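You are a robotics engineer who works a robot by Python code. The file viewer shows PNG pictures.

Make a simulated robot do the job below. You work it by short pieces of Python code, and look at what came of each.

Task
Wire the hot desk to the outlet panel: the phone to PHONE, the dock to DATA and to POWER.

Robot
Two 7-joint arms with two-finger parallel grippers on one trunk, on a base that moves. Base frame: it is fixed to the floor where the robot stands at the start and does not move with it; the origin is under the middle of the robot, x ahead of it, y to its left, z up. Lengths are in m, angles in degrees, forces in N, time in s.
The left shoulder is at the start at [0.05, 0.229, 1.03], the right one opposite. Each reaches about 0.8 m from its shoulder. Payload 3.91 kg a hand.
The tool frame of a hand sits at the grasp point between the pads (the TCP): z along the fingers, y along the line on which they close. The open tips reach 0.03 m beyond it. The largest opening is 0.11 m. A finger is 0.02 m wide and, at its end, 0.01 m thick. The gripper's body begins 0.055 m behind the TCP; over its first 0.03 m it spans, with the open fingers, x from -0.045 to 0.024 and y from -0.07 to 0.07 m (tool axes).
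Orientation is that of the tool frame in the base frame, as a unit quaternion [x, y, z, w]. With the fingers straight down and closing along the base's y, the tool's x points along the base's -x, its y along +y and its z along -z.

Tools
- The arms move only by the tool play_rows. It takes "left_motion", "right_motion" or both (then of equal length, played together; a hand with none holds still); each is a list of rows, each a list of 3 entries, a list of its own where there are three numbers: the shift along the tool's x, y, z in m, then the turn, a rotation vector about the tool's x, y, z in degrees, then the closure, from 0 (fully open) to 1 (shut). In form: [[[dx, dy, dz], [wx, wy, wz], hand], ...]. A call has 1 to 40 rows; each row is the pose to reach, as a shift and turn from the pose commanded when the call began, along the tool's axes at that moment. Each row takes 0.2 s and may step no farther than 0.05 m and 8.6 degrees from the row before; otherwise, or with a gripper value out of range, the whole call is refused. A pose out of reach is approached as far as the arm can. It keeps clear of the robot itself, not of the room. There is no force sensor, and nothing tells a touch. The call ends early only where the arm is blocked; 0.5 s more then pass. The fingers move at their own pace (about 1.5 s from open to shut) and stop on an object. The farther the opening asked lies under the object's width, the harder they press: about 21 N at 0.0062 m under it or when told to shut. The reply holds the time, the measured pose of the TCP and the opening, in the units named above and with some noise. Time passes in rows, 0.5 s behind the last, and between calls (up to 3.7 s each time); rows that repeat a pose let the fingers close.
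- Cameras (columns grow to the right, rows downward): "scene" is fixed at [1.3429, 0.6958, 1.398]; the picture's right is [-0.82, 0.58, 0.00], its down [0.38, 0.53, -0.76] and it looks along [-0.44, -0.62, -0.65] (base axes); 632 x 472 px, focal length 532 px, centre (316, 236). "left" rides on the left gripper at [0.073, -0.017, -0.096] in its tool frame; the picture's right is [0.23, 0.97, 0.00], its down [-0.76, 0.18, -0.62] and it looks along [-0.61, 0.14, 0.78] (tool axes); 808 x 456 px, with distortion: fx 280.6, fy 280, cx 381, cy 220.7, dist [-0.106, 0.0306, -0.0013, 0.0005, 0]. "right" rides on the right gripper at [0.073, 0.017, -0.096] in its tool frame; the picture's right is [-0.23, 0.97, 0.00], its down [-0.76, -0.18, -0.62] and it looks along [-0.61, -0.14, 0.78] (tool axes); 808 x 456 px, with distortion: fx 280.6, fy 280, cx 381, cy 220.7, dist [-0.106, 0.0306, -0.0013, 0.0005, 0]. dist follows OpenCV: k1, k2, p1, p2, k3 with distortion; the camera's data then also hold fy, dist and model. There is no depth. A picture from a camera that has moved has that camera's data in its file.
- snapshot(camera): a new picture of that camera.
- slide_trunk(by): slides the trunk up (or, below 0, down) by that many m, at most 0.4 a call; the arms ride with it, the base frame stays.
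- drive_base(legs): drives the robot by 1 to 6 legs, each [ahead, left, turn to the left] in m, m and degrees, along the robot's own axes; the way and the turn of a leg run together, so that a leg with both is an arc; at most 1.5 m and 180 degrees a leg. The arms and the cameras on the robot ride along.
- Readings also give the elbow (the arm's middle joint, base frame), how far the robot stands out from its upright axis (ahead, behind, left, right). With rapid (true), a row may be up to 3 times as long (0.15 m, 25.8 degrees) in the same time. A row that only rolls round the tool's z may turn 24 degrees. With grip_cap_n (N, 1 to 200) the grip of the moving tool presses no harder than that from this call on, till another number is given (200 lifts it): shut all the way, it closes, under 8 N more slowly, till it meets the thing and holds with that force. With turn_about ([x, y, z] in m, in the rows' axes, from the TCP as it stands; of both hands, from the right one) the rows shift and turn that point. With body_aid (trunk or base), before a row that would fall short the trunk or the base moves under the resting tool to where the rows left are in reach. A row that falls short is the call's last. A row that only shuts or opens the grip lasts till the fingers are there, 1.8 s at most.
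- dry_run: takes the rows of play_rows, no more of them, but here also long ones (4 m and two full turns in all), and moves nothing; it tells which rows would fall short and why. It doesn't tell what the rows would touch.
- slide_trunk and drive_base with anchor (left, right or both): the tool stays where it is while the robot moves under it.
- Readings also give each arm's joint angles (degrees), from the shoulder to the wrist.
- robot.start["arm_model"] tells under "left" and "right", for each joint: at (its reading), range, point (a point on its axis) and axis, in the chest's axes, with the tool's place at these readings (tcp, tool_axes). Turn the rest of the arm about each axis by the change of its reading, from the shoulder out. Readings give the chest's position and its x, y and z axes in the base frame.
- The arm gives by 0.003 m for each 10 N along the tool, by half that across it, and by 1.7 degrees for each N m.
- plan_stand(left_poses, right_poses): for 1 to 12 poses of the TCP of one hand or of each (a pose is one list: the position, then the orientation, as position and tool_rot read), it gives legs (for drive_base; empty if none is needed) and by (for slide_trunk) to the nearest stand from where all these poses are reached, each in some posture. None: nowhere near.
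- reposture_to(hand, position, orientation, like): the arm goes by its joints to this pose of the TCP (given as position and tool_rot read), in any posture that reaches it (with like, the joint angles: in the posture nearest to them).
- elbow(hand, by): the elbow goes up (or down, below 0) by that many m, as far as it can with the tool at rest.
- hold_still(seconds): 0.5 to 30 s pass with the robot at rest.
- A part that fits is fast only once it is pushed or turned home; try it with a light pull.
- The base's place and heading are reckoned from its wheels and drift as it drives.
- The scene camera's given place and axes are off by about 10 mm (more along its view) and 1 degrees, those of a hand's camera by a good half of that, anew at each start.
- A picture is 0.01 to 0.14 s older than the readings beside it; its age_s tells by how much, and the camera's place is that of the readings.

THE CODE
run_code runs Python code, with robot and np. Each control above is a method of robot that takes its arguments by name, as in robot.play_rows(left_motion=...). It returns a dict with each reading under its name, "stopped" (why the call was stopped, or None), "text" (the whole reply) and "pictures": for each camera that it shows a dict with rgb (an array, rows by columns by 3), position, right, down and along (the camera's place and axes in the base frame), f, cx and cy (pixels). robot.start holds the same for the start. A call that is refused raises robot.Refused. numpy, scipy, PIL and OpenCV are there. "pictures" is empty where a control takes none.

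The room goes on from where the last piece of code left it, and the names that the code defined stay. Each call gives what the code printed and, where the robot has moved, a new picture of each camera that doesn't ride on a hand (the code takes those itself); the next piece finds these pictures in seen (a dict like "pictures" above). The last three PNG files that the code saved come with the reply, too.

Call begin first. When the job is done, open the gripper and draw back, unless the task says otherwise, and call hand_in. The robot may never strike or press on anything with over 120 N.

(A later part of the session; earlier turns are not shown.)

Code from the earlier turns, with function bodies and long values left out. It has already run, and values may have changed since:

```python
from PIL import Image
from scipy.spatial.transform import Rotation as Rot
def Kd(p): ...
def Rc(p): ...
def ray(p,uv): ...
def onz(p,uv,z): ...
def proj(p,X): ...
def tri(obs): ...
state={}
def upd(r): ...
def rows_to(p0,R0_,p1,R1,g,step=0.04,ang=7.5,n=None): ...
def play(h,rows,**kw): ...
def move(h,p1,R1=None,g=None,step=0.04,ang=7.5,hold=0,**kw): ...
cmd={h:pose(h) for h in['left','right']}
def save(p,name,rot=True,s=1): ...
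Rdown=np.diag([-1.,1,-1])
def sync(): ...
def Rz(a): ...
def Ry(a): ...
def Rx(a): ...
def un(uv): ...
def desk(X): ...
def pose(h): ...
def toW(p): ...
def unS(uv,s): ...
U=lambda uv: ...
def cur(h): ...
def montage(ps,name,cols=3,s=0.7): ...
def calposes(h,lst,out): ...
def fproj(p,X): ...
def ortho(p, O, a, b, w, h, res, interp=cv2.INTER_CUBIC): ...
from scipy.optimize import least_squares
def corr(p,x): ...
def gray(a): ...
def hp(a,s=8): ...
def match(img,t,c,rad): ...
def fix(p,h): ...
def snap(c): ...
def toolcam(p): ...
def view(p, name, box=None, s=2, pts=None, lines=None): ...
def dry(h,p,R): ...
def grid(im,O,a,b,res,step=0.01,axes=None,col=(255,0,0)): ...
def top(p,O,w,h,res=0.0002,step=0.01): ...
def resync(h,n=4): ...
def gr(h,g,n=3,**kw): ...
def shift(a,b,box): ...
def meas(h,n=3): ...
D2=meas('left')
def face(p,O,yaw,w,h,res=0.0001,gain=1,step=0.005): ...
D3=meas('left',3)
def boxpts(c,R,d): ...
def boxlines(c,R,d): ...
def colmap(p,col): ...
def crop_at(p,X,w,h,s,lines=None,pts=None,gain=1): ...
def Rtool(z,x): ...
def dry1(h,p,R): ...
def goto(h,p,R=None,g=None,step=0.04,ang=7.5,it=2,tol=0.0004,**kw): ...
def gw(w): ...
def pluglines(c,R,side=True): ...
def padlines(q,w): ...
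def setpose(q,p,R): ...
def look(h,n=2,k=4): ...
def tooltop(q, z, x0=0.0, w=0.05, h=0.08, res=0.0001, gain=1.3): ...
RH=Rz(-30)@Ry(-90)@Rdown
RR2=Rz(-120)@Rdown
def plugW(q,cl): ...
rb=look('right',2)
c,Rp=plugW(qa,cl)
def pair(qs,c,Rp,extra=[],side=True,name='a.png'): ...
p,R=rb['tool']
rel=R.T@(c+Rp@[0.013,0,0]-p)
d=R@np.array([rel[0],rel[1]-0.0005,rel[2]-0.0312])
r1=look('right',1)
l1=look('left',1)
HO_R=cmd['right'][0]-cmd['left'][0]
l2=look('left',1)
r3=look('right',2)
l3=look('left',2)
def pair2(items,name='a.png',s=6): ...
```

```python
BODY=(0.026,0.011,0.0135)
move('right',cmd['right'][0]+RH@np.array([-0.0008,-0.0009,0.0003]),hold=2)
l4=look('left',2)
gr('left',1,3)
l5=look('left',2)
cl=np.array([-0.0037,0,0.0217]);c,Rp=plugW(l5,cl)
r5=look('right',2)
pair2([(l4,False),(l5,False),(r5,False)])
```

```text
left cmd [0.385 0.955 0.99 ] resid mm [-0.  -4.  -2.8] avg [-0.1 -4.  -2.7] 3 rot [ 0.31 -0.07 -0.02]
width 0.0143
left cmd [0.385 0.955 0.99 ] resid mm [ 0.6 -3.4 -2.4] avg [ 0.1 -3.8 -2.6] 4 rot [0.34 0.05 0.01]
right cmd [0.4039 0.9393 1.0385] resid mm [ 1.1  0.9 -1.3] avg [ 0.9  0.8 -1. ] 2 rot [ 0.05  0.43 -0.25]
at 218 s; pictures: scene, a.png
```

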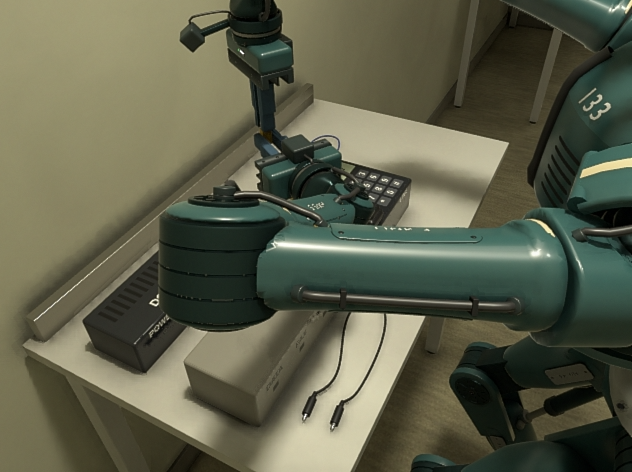

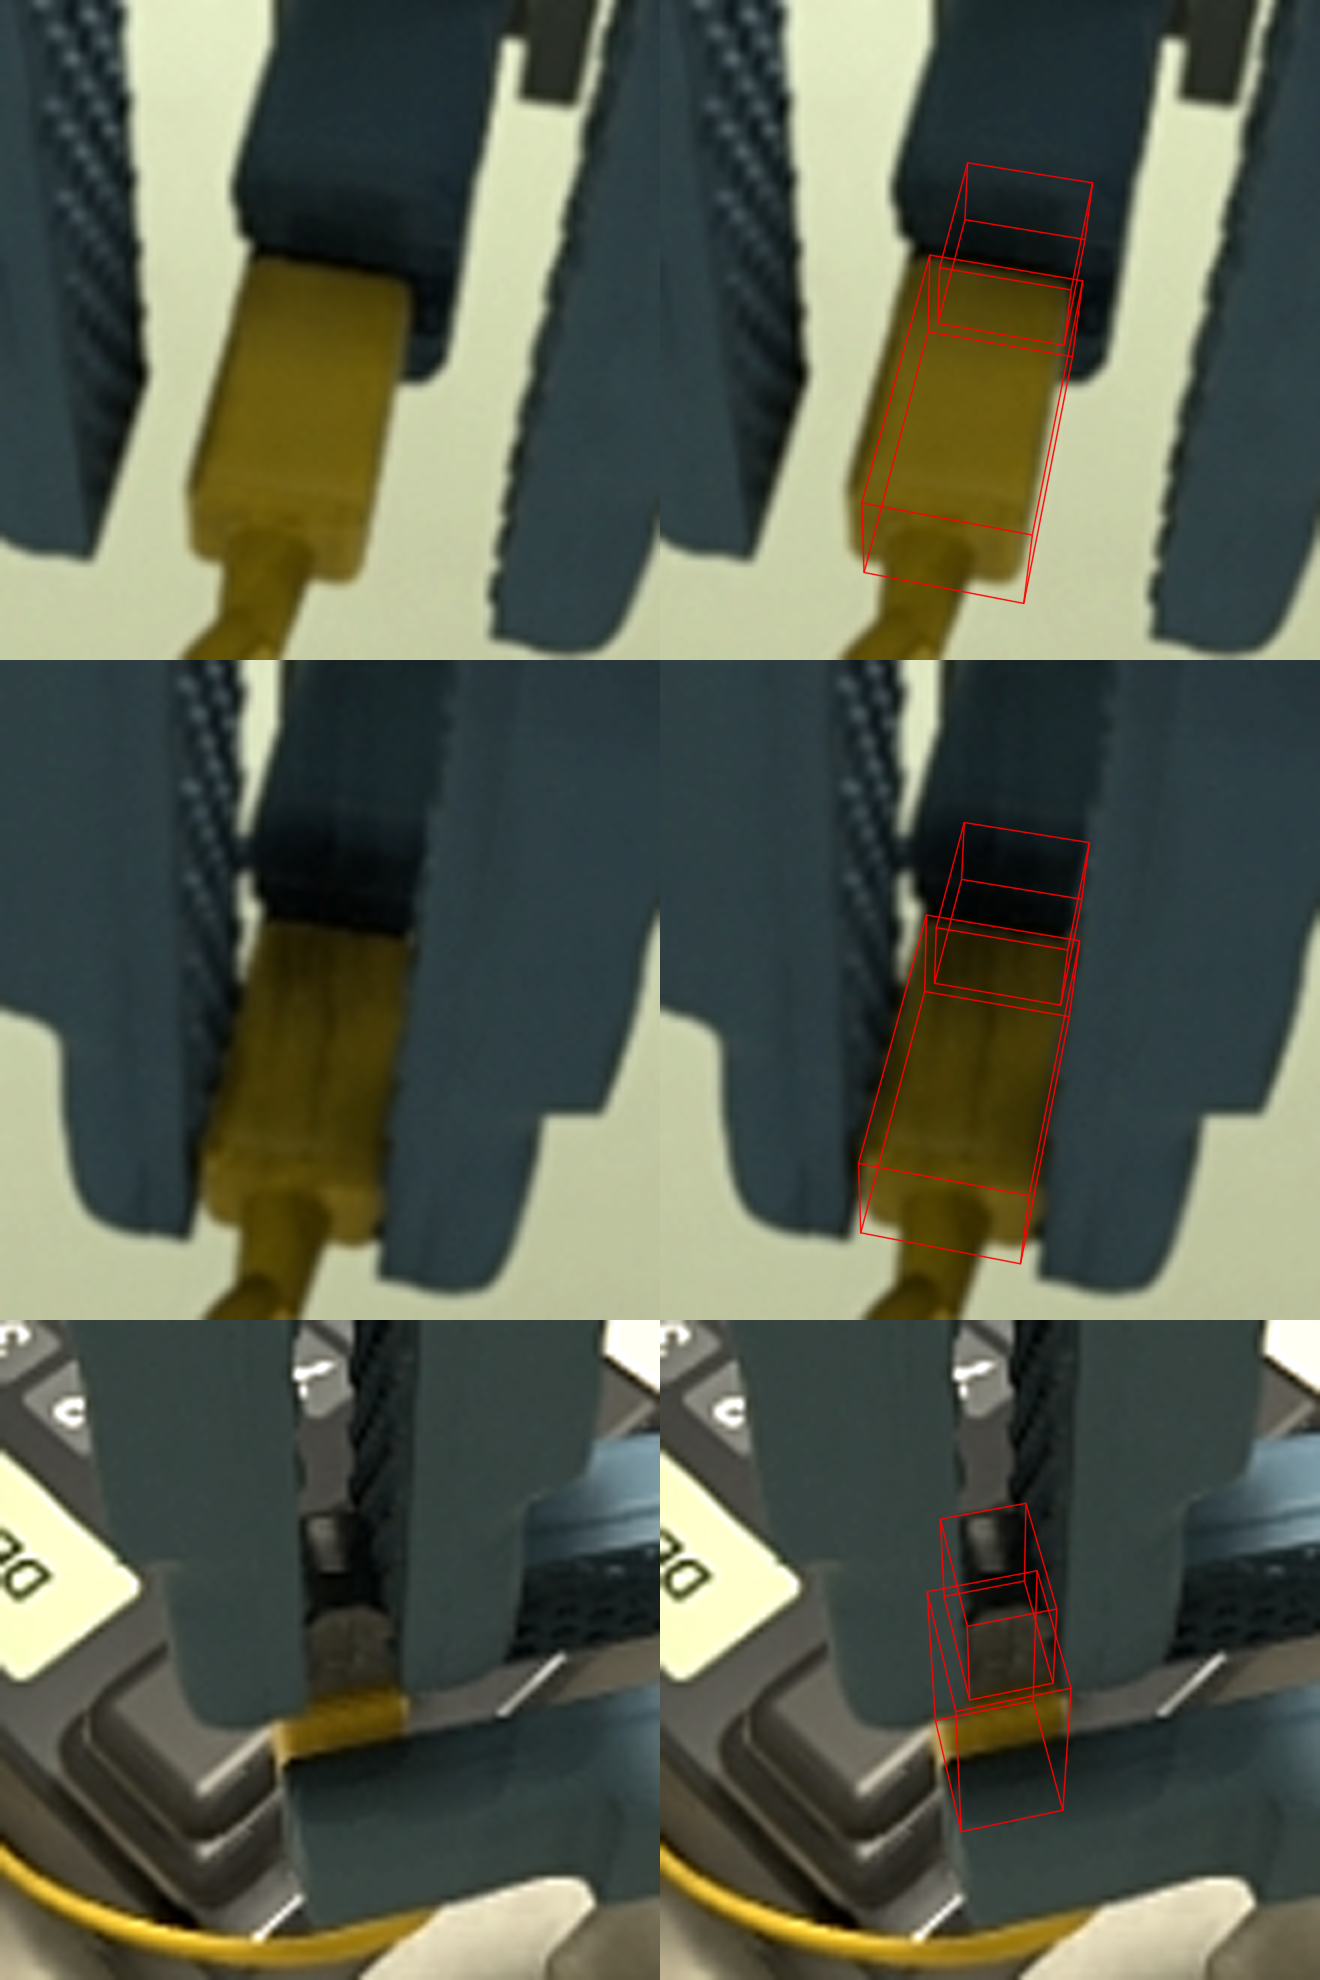

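```python
BODY=(0.026,0.011,0.0143)
gr('right',gw(0.05),3)
l6=look('left',3);r6=look('right',2)
move('right',cmd['right'][0]+[0,0,0.03],step=0.015,hold=2)
l7=look('left',3)
c,Rp=plugW(l7,cl)
pair2([(l7,False),(r6,False)],s=7)
```

```text
width 0.0501
left cmd [0.385 0.955 0.99 ] resid mm [ 0.  -3.1 -1.9] avg [ 0.1 -3.7 -2.4] 4 rot [ 0.33 -0.06 -0.07]
right cmd [0.4039 0.9393 1.0385] resid mm [ 2.2  1.4 -0.6] avg [ 1.3  1.  -0.9] 3 rot [ 0.08  0.4  -0.27]
left cmd [0.385 0.955 0.99 ] resid mm [ 0.1 -3.1 -2. ] avg [ 0.1 -3.7 -2.5] 4 rot [ 0.33 -0.05 -0.07]
at 220 s; pictures: scene, a.png
```

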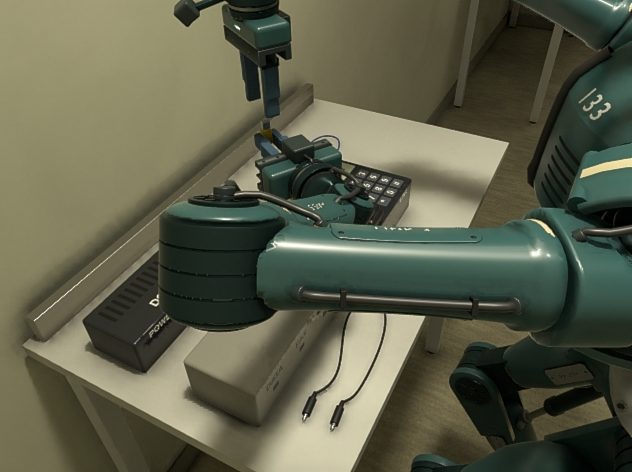

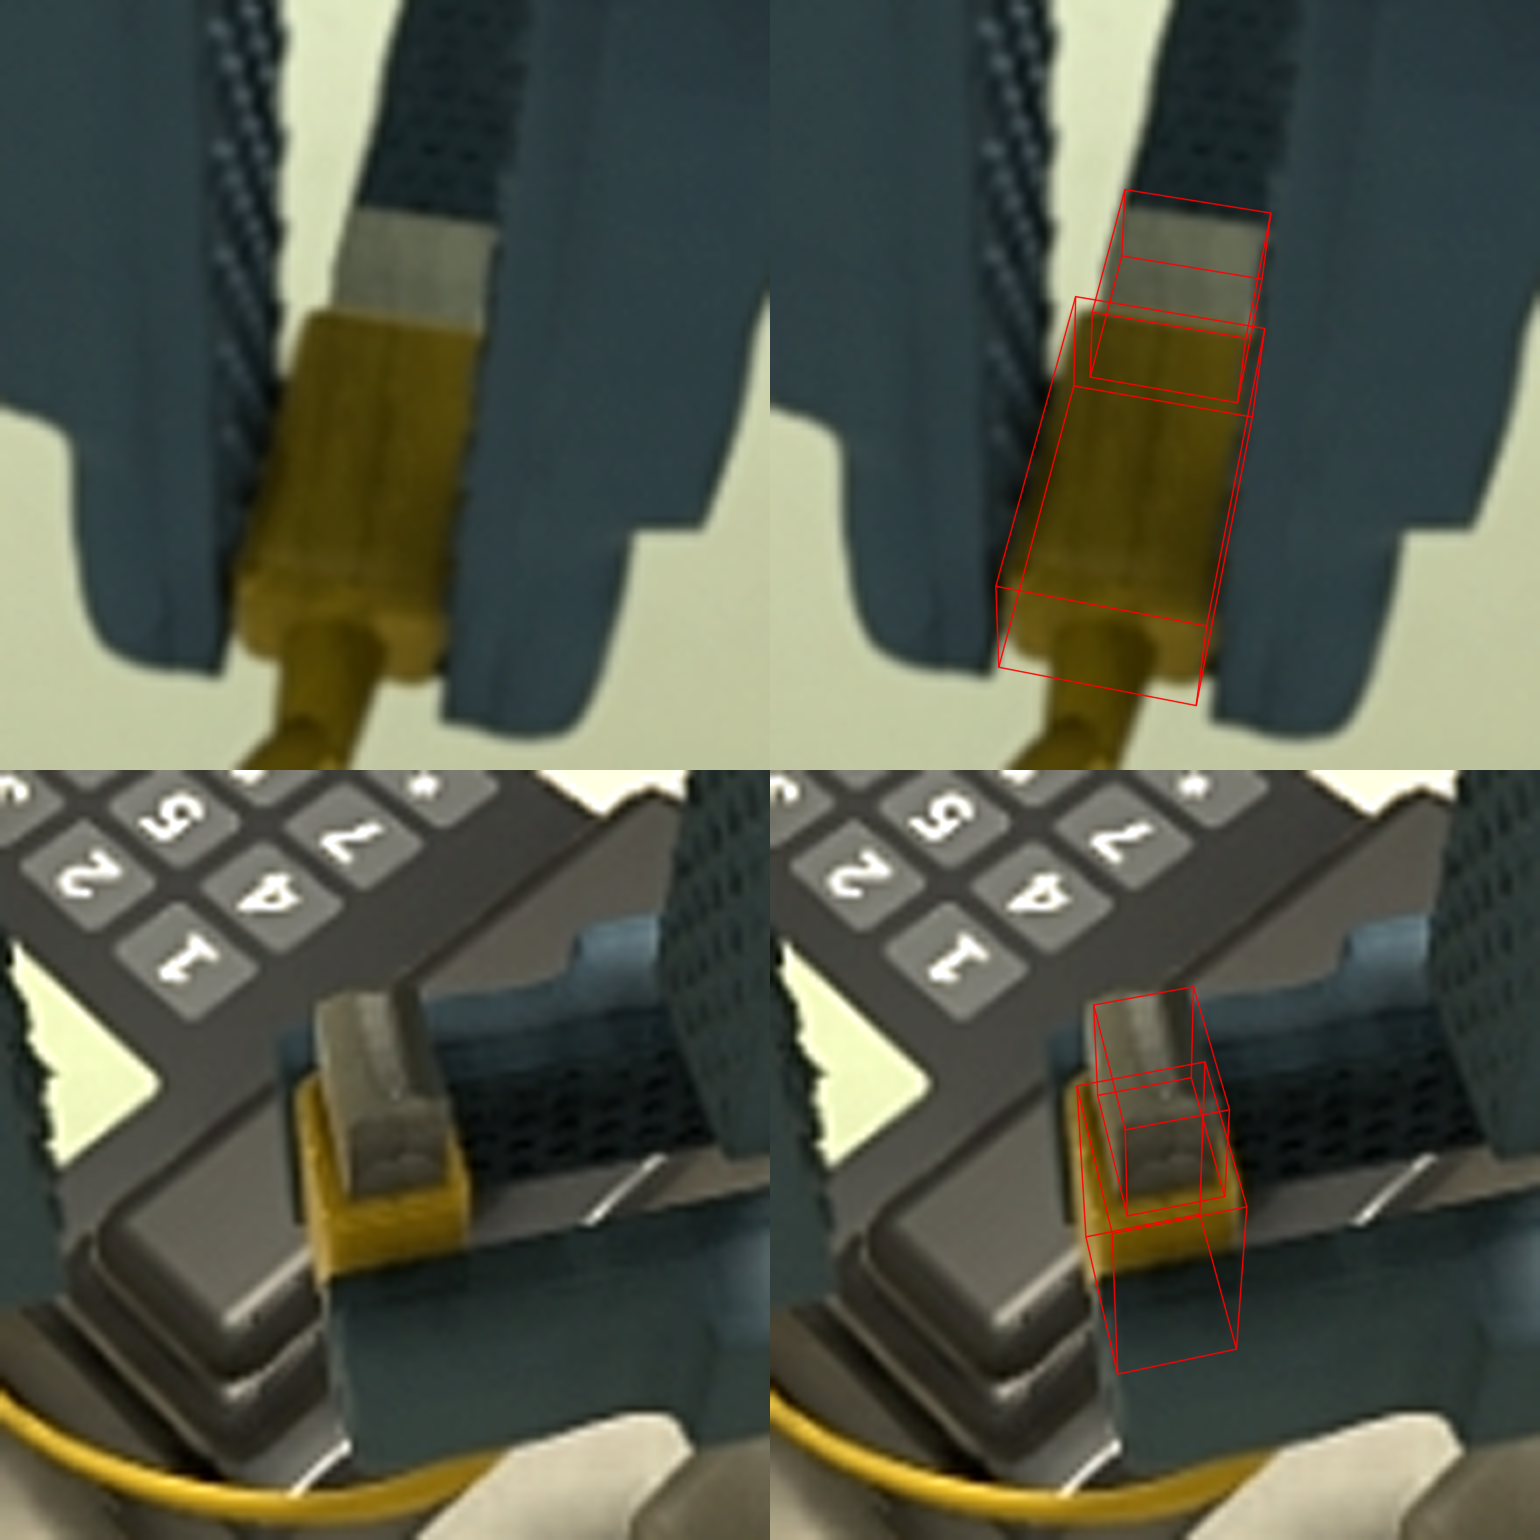

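```python
cl=np.array([-0.0040,-0.0002,0.0222])
move('right',cmd['right'][0]+[0,0,0.05],step=0.025)
move('right',[0.33,0.74,1.12],RR2)
RI=Rz(1.8)@Rdown
move('left',[0.40,1.02,0.96],Rz(-10)@Ry(-35)@Rdown,step=0.02,ang=6)
move('left',[0.395,1.11,0.89],RI,step=0.02,ang=6,hold=2)
q=look('left',2);view(q,'a.png')
move('right',[0.33,0.86,1.08],Rz(-270)@Ry(-10)@Rdown if False else RR2)
```

```text
left cmd [0.395 1.11  0.89 ] resid mm [-1.4 -0.1 -1. ] avg [-1.4 -0.1 -1. ] 1 rot [0.05 0.05 0.15]
at 228 s; pictures: scene, a.png
```

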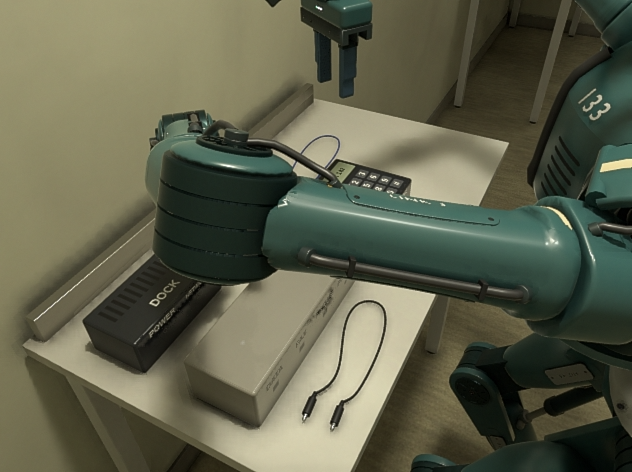

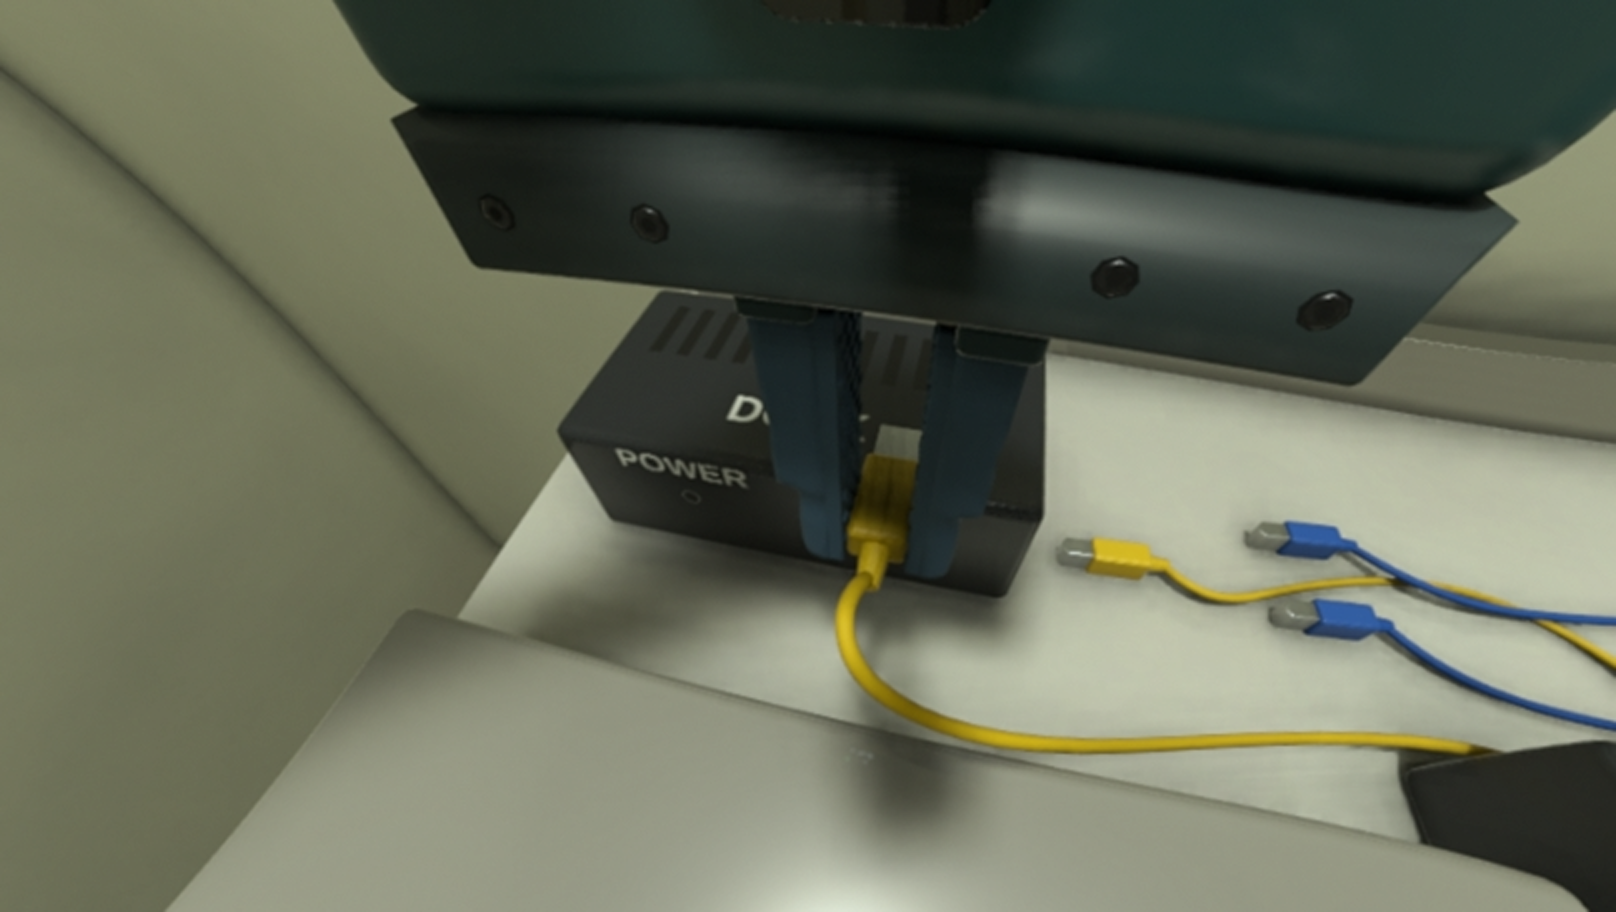

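```python
qs=[q]
for z in (0.865,0.845,0.824):
    move('left',[0.392,1.1125,z],RI,step=0.012,hold=2);qs.append(look('left',3))
O=[0.4295,1.154,0.80]
Image.fromarray(np.vstack([face(p,O,1.8,0.16,0.05,0.0001,2.2,0.01) for p in qs[1:]])).save('a.png');view(qs[-1],'b.png')
```

```text
left cmd [0.392  1.1125 0.865 ] resid mm [-1.  -0.9 -0.8] avg [-1.2 -0.5 -0.9] 2 rot [ 0.11 -0.19  0.11]
left cmd [0.392  1.1125 0.845 ] resid mm [-0.2 -1.2 -1.4] avg [-0.9 -0.7 -1.1] 3 rot [ 0.11 -0.13  0.12]
left cmd [0.392  1.1125 0.824 ] resid mm [ 1.3 -1.5 -0.9] avg [-0.3 -0.9 -1. ] 4 rot [ 0.02 -0.03  0.05]
at 231 s; pictures: scene, a.png, b.png
```

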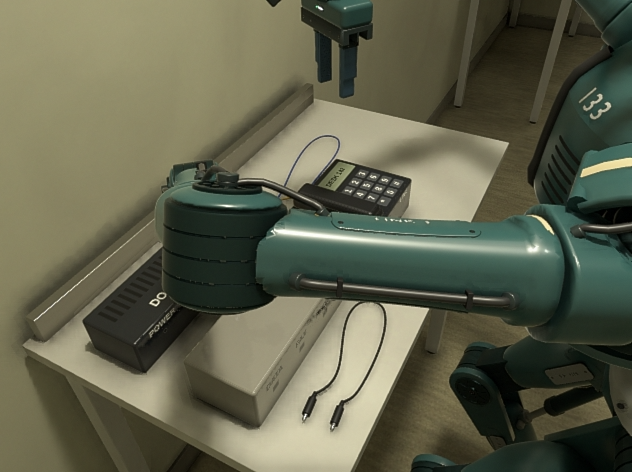

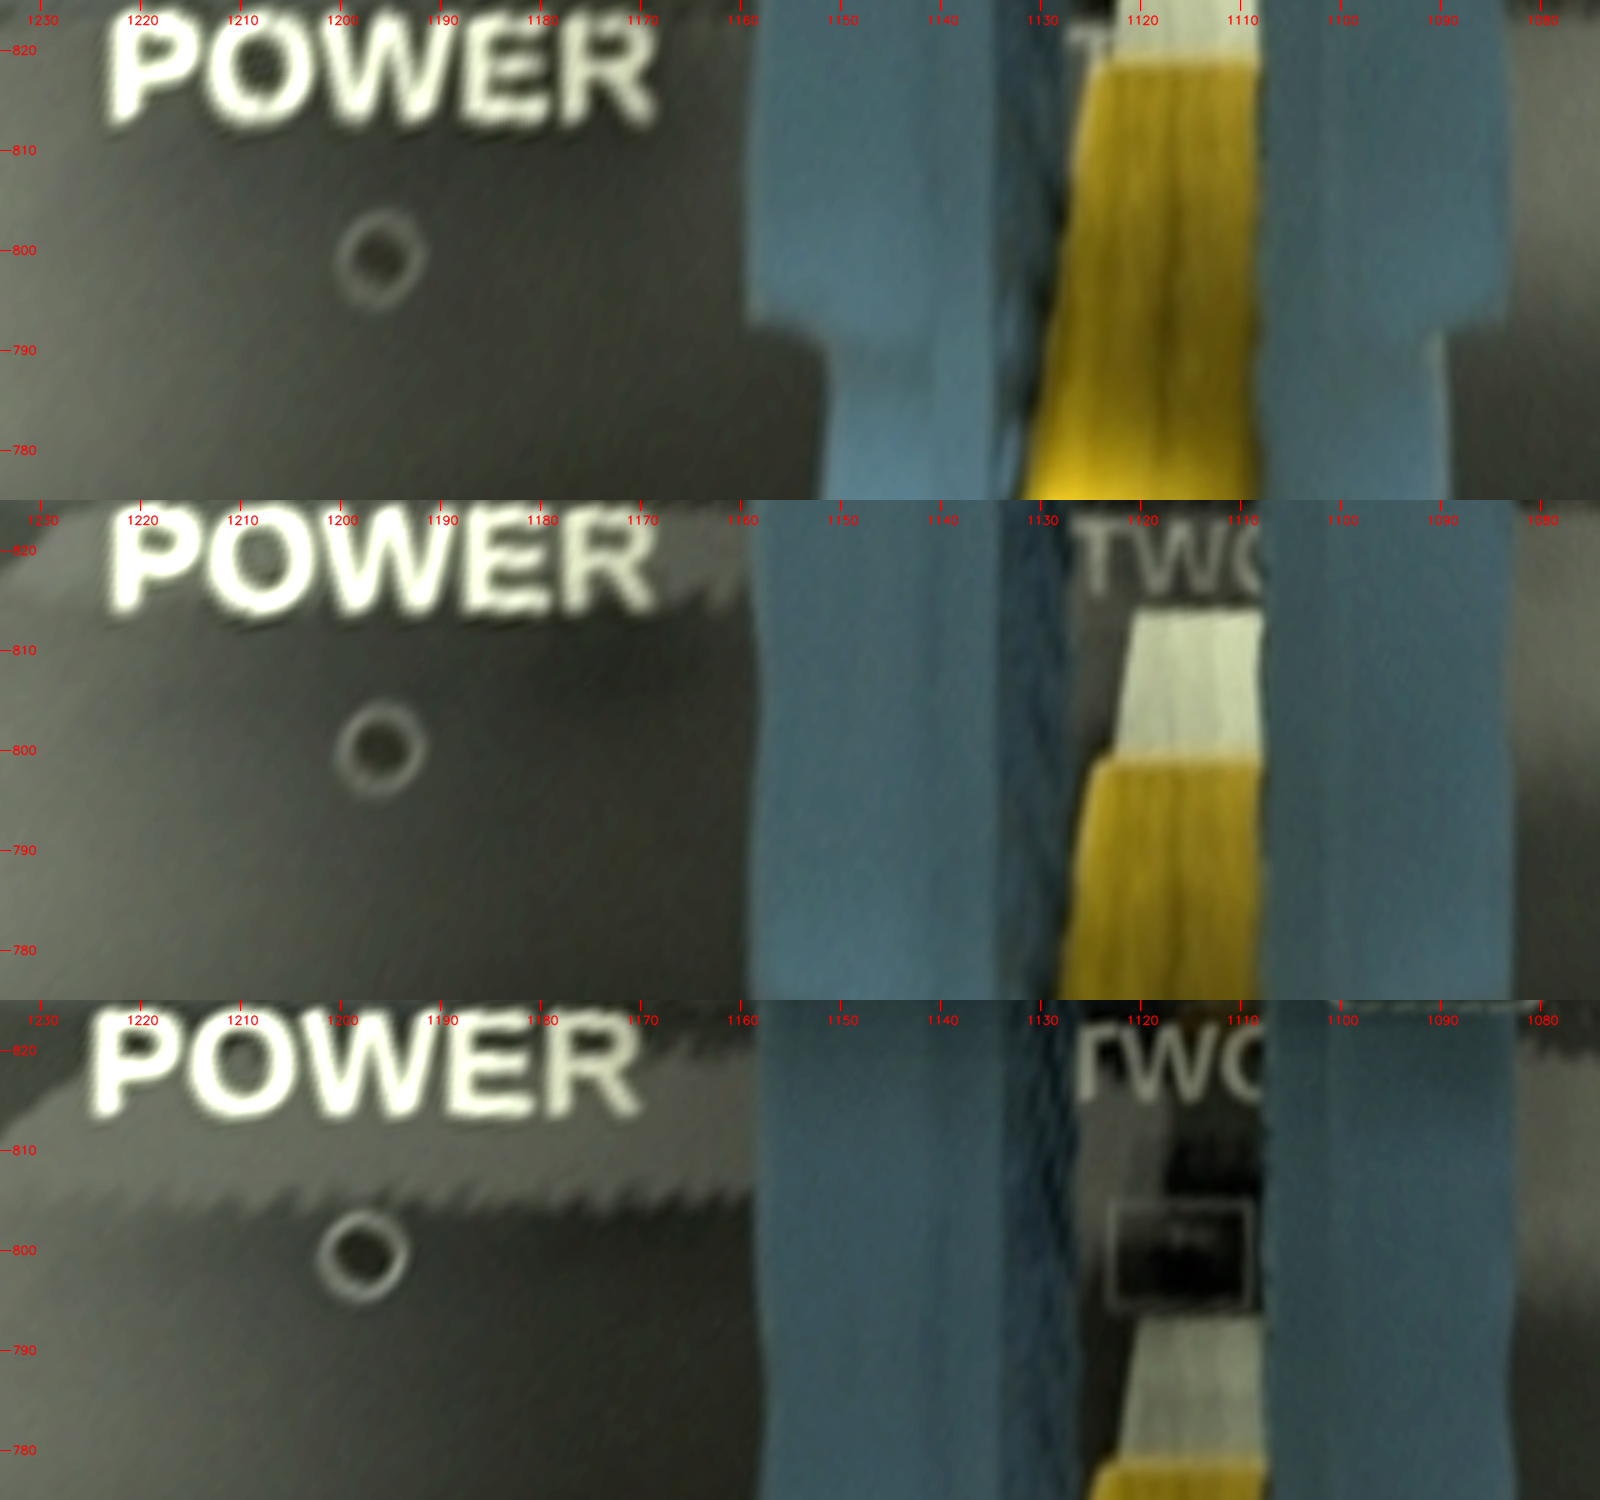

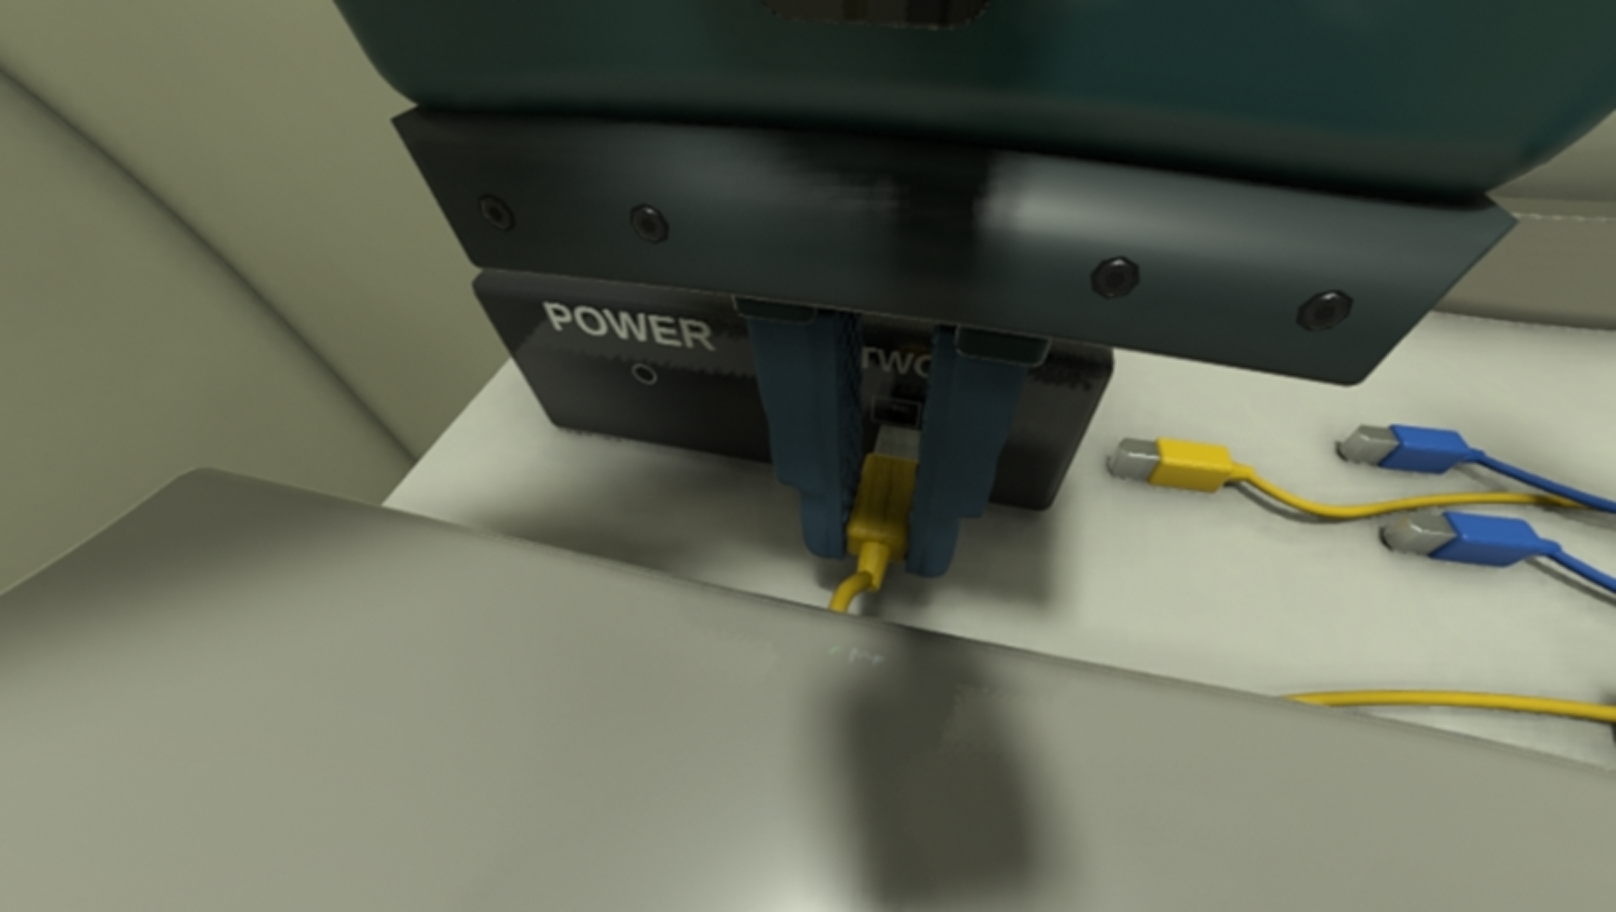

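```python
class Face:
    # vertical face; features are patches (s along the face to the right, z) of a reference view
    def __init__(s,ref,O,yaw,patches,res=0.0002):
        s.O=np.array(O,float);s.yaw=yaw;s.res=res;s.a=Rz(yaw)@np.array([0,-1.,0]);s.b=np.array([0,0,-1.]);s.T=[];s.P=[]
        for (q,y,z,w,h) in patches:
            X=s.O+s.a*(y-s.O[1])/s.a[1];X[2]=z
            im=hp(gray(ortho(q or ref,X,s.a,s.b,w+0.008,h+0.008,res)));m=int(0.004/res)
            t=im[m:-m,m:-m];s.T.append(t);s.P.append(X)
        s.P=np.array(s.P)
    def obs(s,q,rad=0.005,thr=0.7,P=None):
        out={}
        for i,(t,X) in enumerate(zip(s.T,s.P if P is None else P)):
            h,w=t.shape;m=int(rad/s.res)+22
            im=hp(gray(ortho(q,X,s.a,s.b,(w+2*m)*s.res,(h+2*m)*s.res,s.res)))
            c0=np.array([im.shape[1]//2,im.shape[0]//2])
            c,sc=match(im,t,c0,int(rad/s.res))
            if sc>thr: out[i]=fproj(q,X+(c[0]-c0[0])*s.res*s.a+(c[1]-c0[1])*s.res*s.b)
        return out
    def ba(s,qs,sig=0.0007):
        ob=[s.obs(q) for q in qs];n=len(s.P);nv=len(qs)
        def un(x):
            R=Rz(s.yaw+x[1]);P=s.O+np.c_[np.full(n,x[0]),x[2:2+2*n].reshape(n,2)]@R.T
            dv=x[2+2*n:].reshape(nv,6);return P,dv
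        def qq(q,d): return setpose(q,q['tool'][0]+d[:3]*sig,Rot.from_rotvec(d[3:]*0.0015).as_matrix()@q['tool'][1])
        def f(x):
            P,dv=un(x);r=[]
            for q,d,o in zip(qs,dv,ob):
                uv=fproj(qq(q,d),P);r+= [(uv[i]-o[i])/0.12 for i in o]
            return np.r_[np.concatenate(r),dv.ravel()]
        x0=np.r_[0,0,((s.P-s.O)@Rz(s.yaw))[:,1:].ravel(),np.zeros(nv*6)]
        sol=least_squares(f,x0,loss='soft_l1',x_scale='jac');P,dv=un(sol.x)
        print('nobs',[len(o) for o in ob],'rms',f(sol.x)[:-nv*6].std()*0.12,'dX',sol.x[0],'yaw',s.yaw+sol.x[1])
        s.W=P;s.wyaw=s.yaw+sol.x[1]
        return [qq(q,d) for q,d in zip(qs,dv)]
    def fit(s,q,verbose=True,rad=0.005):
        o=s.obs(q,rad,P=s.W)
        def qq(d): return setpose(q,q['tool'][0]+d[:3]*0.003,Rot.from_rotvec(d[3:]*0.0015).as_matrix()@q['tool'][1])
        def f(d):
            uv=fproj(qq(d),s.W);return np.r_[np.concatenate([(uv[i]-o[i])/0.12 for i in o]),d]
        sol=least_squares(f,np.zeros(6),loss='soft_l1')
        if verbose: print(' fit',list(o),'rms %.2f'%(f(sol.x)[:-6].std()*0.12),'shift mm',np.round(sol.x[:3]*3,2))
        return qq(sol.x)
FD=Face(D3,[0.4295,1.154,0.80],1.8,[(None,1.1137,0.8003,0.018,0.014),(None,1.1945,0.8003,0.013,0.013),(D2,1.2145,0.8185,0.018,0.014),(D2,1.1935,0.8185,0.018,0.014),(D2,1.175,0.8185,0.018,0.014),(None,1.1160,0.819,0.014,0.012),(None,1.134,0.819,0.016,0.012),(None,1.095,0.819,0.016,0.012)])
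out=FD.ba([D2,D3]+qs);print(FD.W, np.linalg.norm(FD.W[0]-FD.W[1]))
def rel(q,X): p,R=q['tool'];return R.T@(X-p)
for q_ in out[2:]: print(q_['tool'][0]-q_['cmd'][0])
TIPL=cl+[-0.026,0,0]
print('socket in tool',rel(out[-1],FD.W[0]),'tip',TIPL)
```

```text
nobs [8, 7, 4, 4, 5, 5] rms 0.047200551480392906 dX -0.0026764094394349253 yaw 2.107795897429873
[[0.4283 1.1142 0.8032]
 [0.4254 1.1934 0.8036]
 [0.4246 1.2133 0.8218]
 [0.4254 1.1929 0.8215]
 [0.4261 1.1748 0.8214]
 [0.4282 1.1166 0.8216]
 [0.4275 1.1342 0.8217]
 [0.429  1.096  0.8215]] 0.0791978521705445
[-0.0019 -0.0001 -0.0011]
[-0.0009 -0.0007 -0.0008]
[-0.001  -0.0009 -0.001 ]
[ 0.0008 -0.002  -0.0008]
socket in tool [-0.0356  0.0026  0.02  ] tip [-0.03   -0.0002  0.0222]
at 231 s; pictures: none, as the robot has not moved
```

```python
RI=Rz(2.0)@Rdown
def nudge(h,d,R=None,step=0.002,hold=2,**kw):
    p,R0_=cmd[h];return move(h,p+R0_@np.array(d,float),R if R is not None else R0_,step=step,hold=hold,**kw)
def sockview(q,S,cl,half=(0.0062,0.0043),gain=2,s=9,side=False):
    c,Rp=plugW(q,cl);a=Rp[:,1];b=np.array([0,0,1.])
    ls=[np.array([S+i*half[0]*a+j*half[1]*b for i,j in((1,1),(1,-1),(-1,-1),(-1,1),(1,1))])]
    ls+=boxlines(c+Rp@[0.0195,0,0],Rp,(0.013,0.0117,0.008))
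    X=c+Rp@[0.022,0,0]
    return np.hstack([crop_at(q,X,70,70,s,gain=gain),crop_at(q,X,70,70,s,ls,gain=gain)])
nudge('left',[-0.003,0.0028,-0.0015],RI)
q1=FD.fit(look('left',3));print(rel(q1,FD.W[0])-TIPL)
Image.fromarray(np.vstack([sockview(out[-1],FD.W[0],cl),sockview(q1,FD.W[0],cl)])).save('a.png')
```

```text
left cmd [0.3949 1.1154 0.8255] resid mm [ 1.1 -1.8 -0.4] avg [ 0.3 -1.4 -0.9] 4 rot [ 0.02 -0.17 -0.15]
 fit [1, 2, 3, 4, 5] rms 0.06 shift mm [ 0.33 -0.06  1.59]
[-0.0027 -0.0006  0.0009]
at 232 s; pictures: scene, a.png
```

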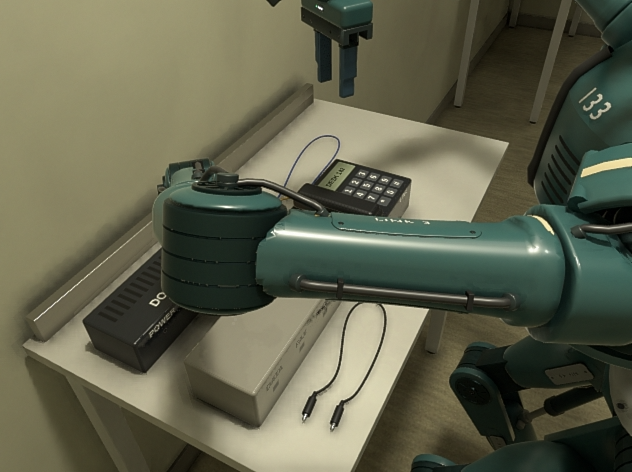

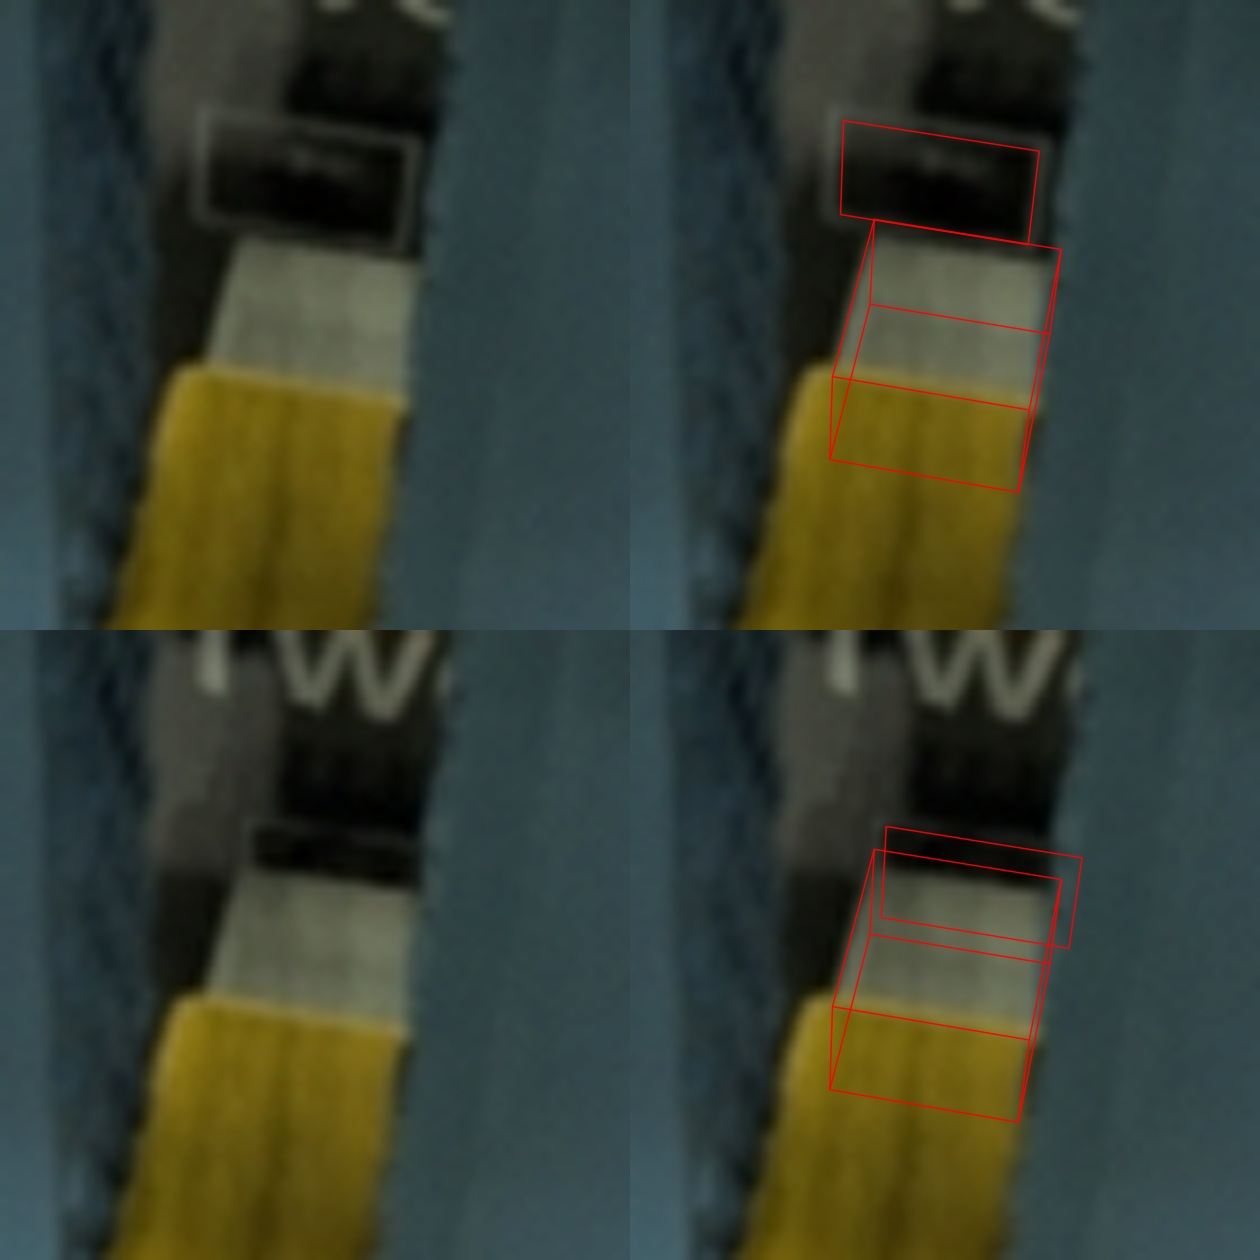

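```python
def step(F,i,d,n=2,h='left'):
    nudge(h,d);q=F.fit(look(h,n));e=rel(q,F.W[i])-TIPL;print('   socket - tip (tool) mm',np.round(e*1000,2));return q,e
q2,e=step(FD,0,[-0.001,-0.0005,0.0008])
q3,e=step(FD,0,[-0.001,float(np.clip(e[1]*0.7,-0.0005,0.0005)),float(np.clip((e[2]+0.0004)*0.6,-0.0007,0.0007))])
Image.fromarray(np.vstack([sockview(q,FD.W[0],cl) for q in(q2,q3)])).save('a.png')
```

```text
left cmd [0.3959 1.1149 0.8247] resid mm [ 0.3 -1.2 -0. ] avg [ 0.6 -1.4 -0.7] 4 rot [ 0.09 -0.12 -0.19]
 fit [1, 2, 3, 4, 5] rms 0.07 shift mm [-1.04  0.47  1.11]
   socket - tip (tool) mm [-2.74 -0.61 -0.19]
left cmd [0.3969 1.1145 0.8246] resid mm [ 0.9 -1.4  0.3] avg [ 0.9 -1.5 -0.3] 4 rot [ 0.06 -0.1  -0.18]
 fit [1, 2, 3, 4, 5] rms 0.06 shift mm [-0.9   0.5   0.79]
   socket - tip (tool) mm [-1.33 -0.15 -0.23]
at 234 s; pictures: scene, a.png
```

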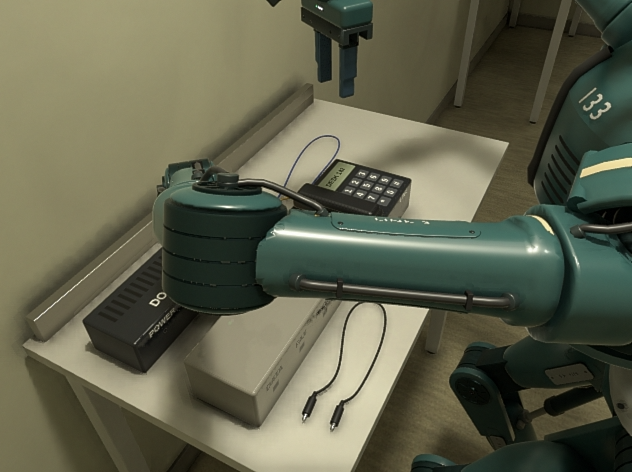

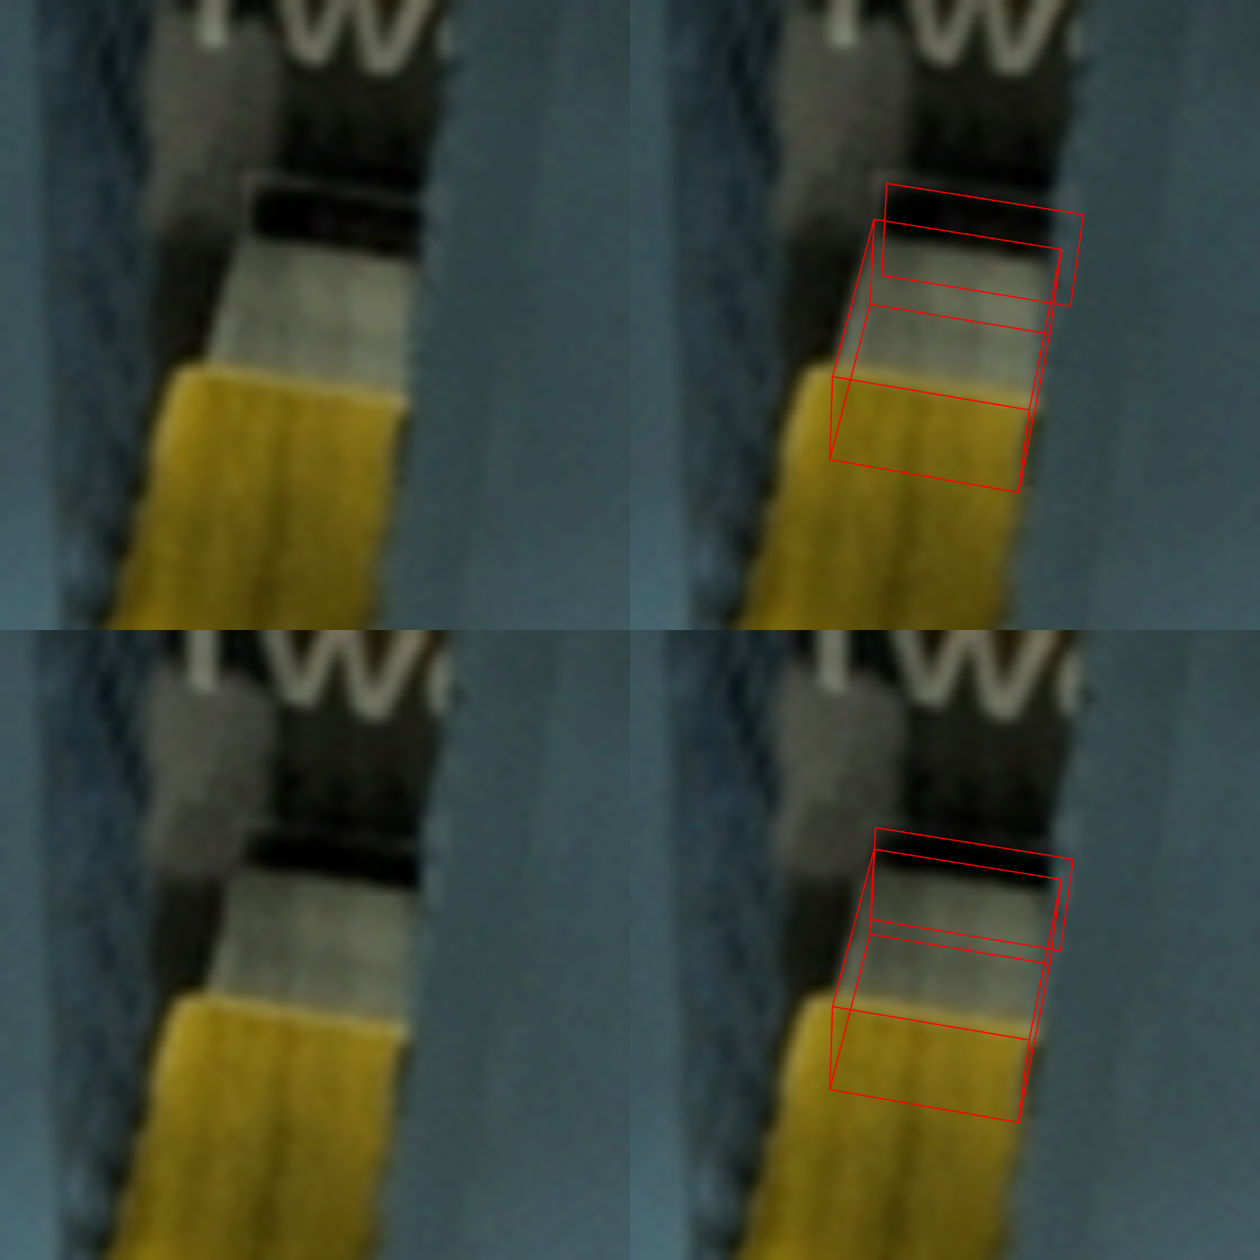

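```python
ims=[]
for i in range(3):
    q,e2=step(FD,0,[-0.002,0,0]);ims.append(sockview(q,FD.W[0],cl,s=7))
    if e2[0]-e[0]<0.0008: print('stalls');e=e2;break
    e=e2
Image.fromarray(np.vstack(ims)).save('a.png')
```

```text
left cmd [0.3989 1.1146 0.8246] resid mm [-0.3 -2.2 -1.4] avg [ 0.5 -1.6 -0.4] 4 rot [ 0.09 -0.1  -0.11]
 fit [1, 2, 3, 4, 5] rms 0.06 shift mm [-1.36  0.08  0.82]
   socket - tip (tool) mm [-0.21  0.35 -0.33]
left cmd [0.4009 1.1147 0.8246] resid mm [-1.3 -2.2 -0.3] avg [-0.1 -1.7 -0.4] 4 rot [ 0.01 -0.11 -0.22]
 fit [1, 2, 3, 4, 5] rms 0.04 shift mm [-1.04  0.12  0.87]
   socket - tip (tool) mm [ 1.51  0.49 -0.25]
left cmd [0.4029 1.1147 0.8246] resid mm [-0.9 -2.7 -1.3] avg [-0.4 -2.1 -0.7] 4 rot [ 0.    0.06 -0.13]
 fit [1, 2, 3, 4, 5] rms 0.06 shift mm [-0.87  0.9   0.51]
   socket - tip (tool) mm [ 3.36  0.08 -1.  ]
at 237 s; pictures: scene, a.png
```

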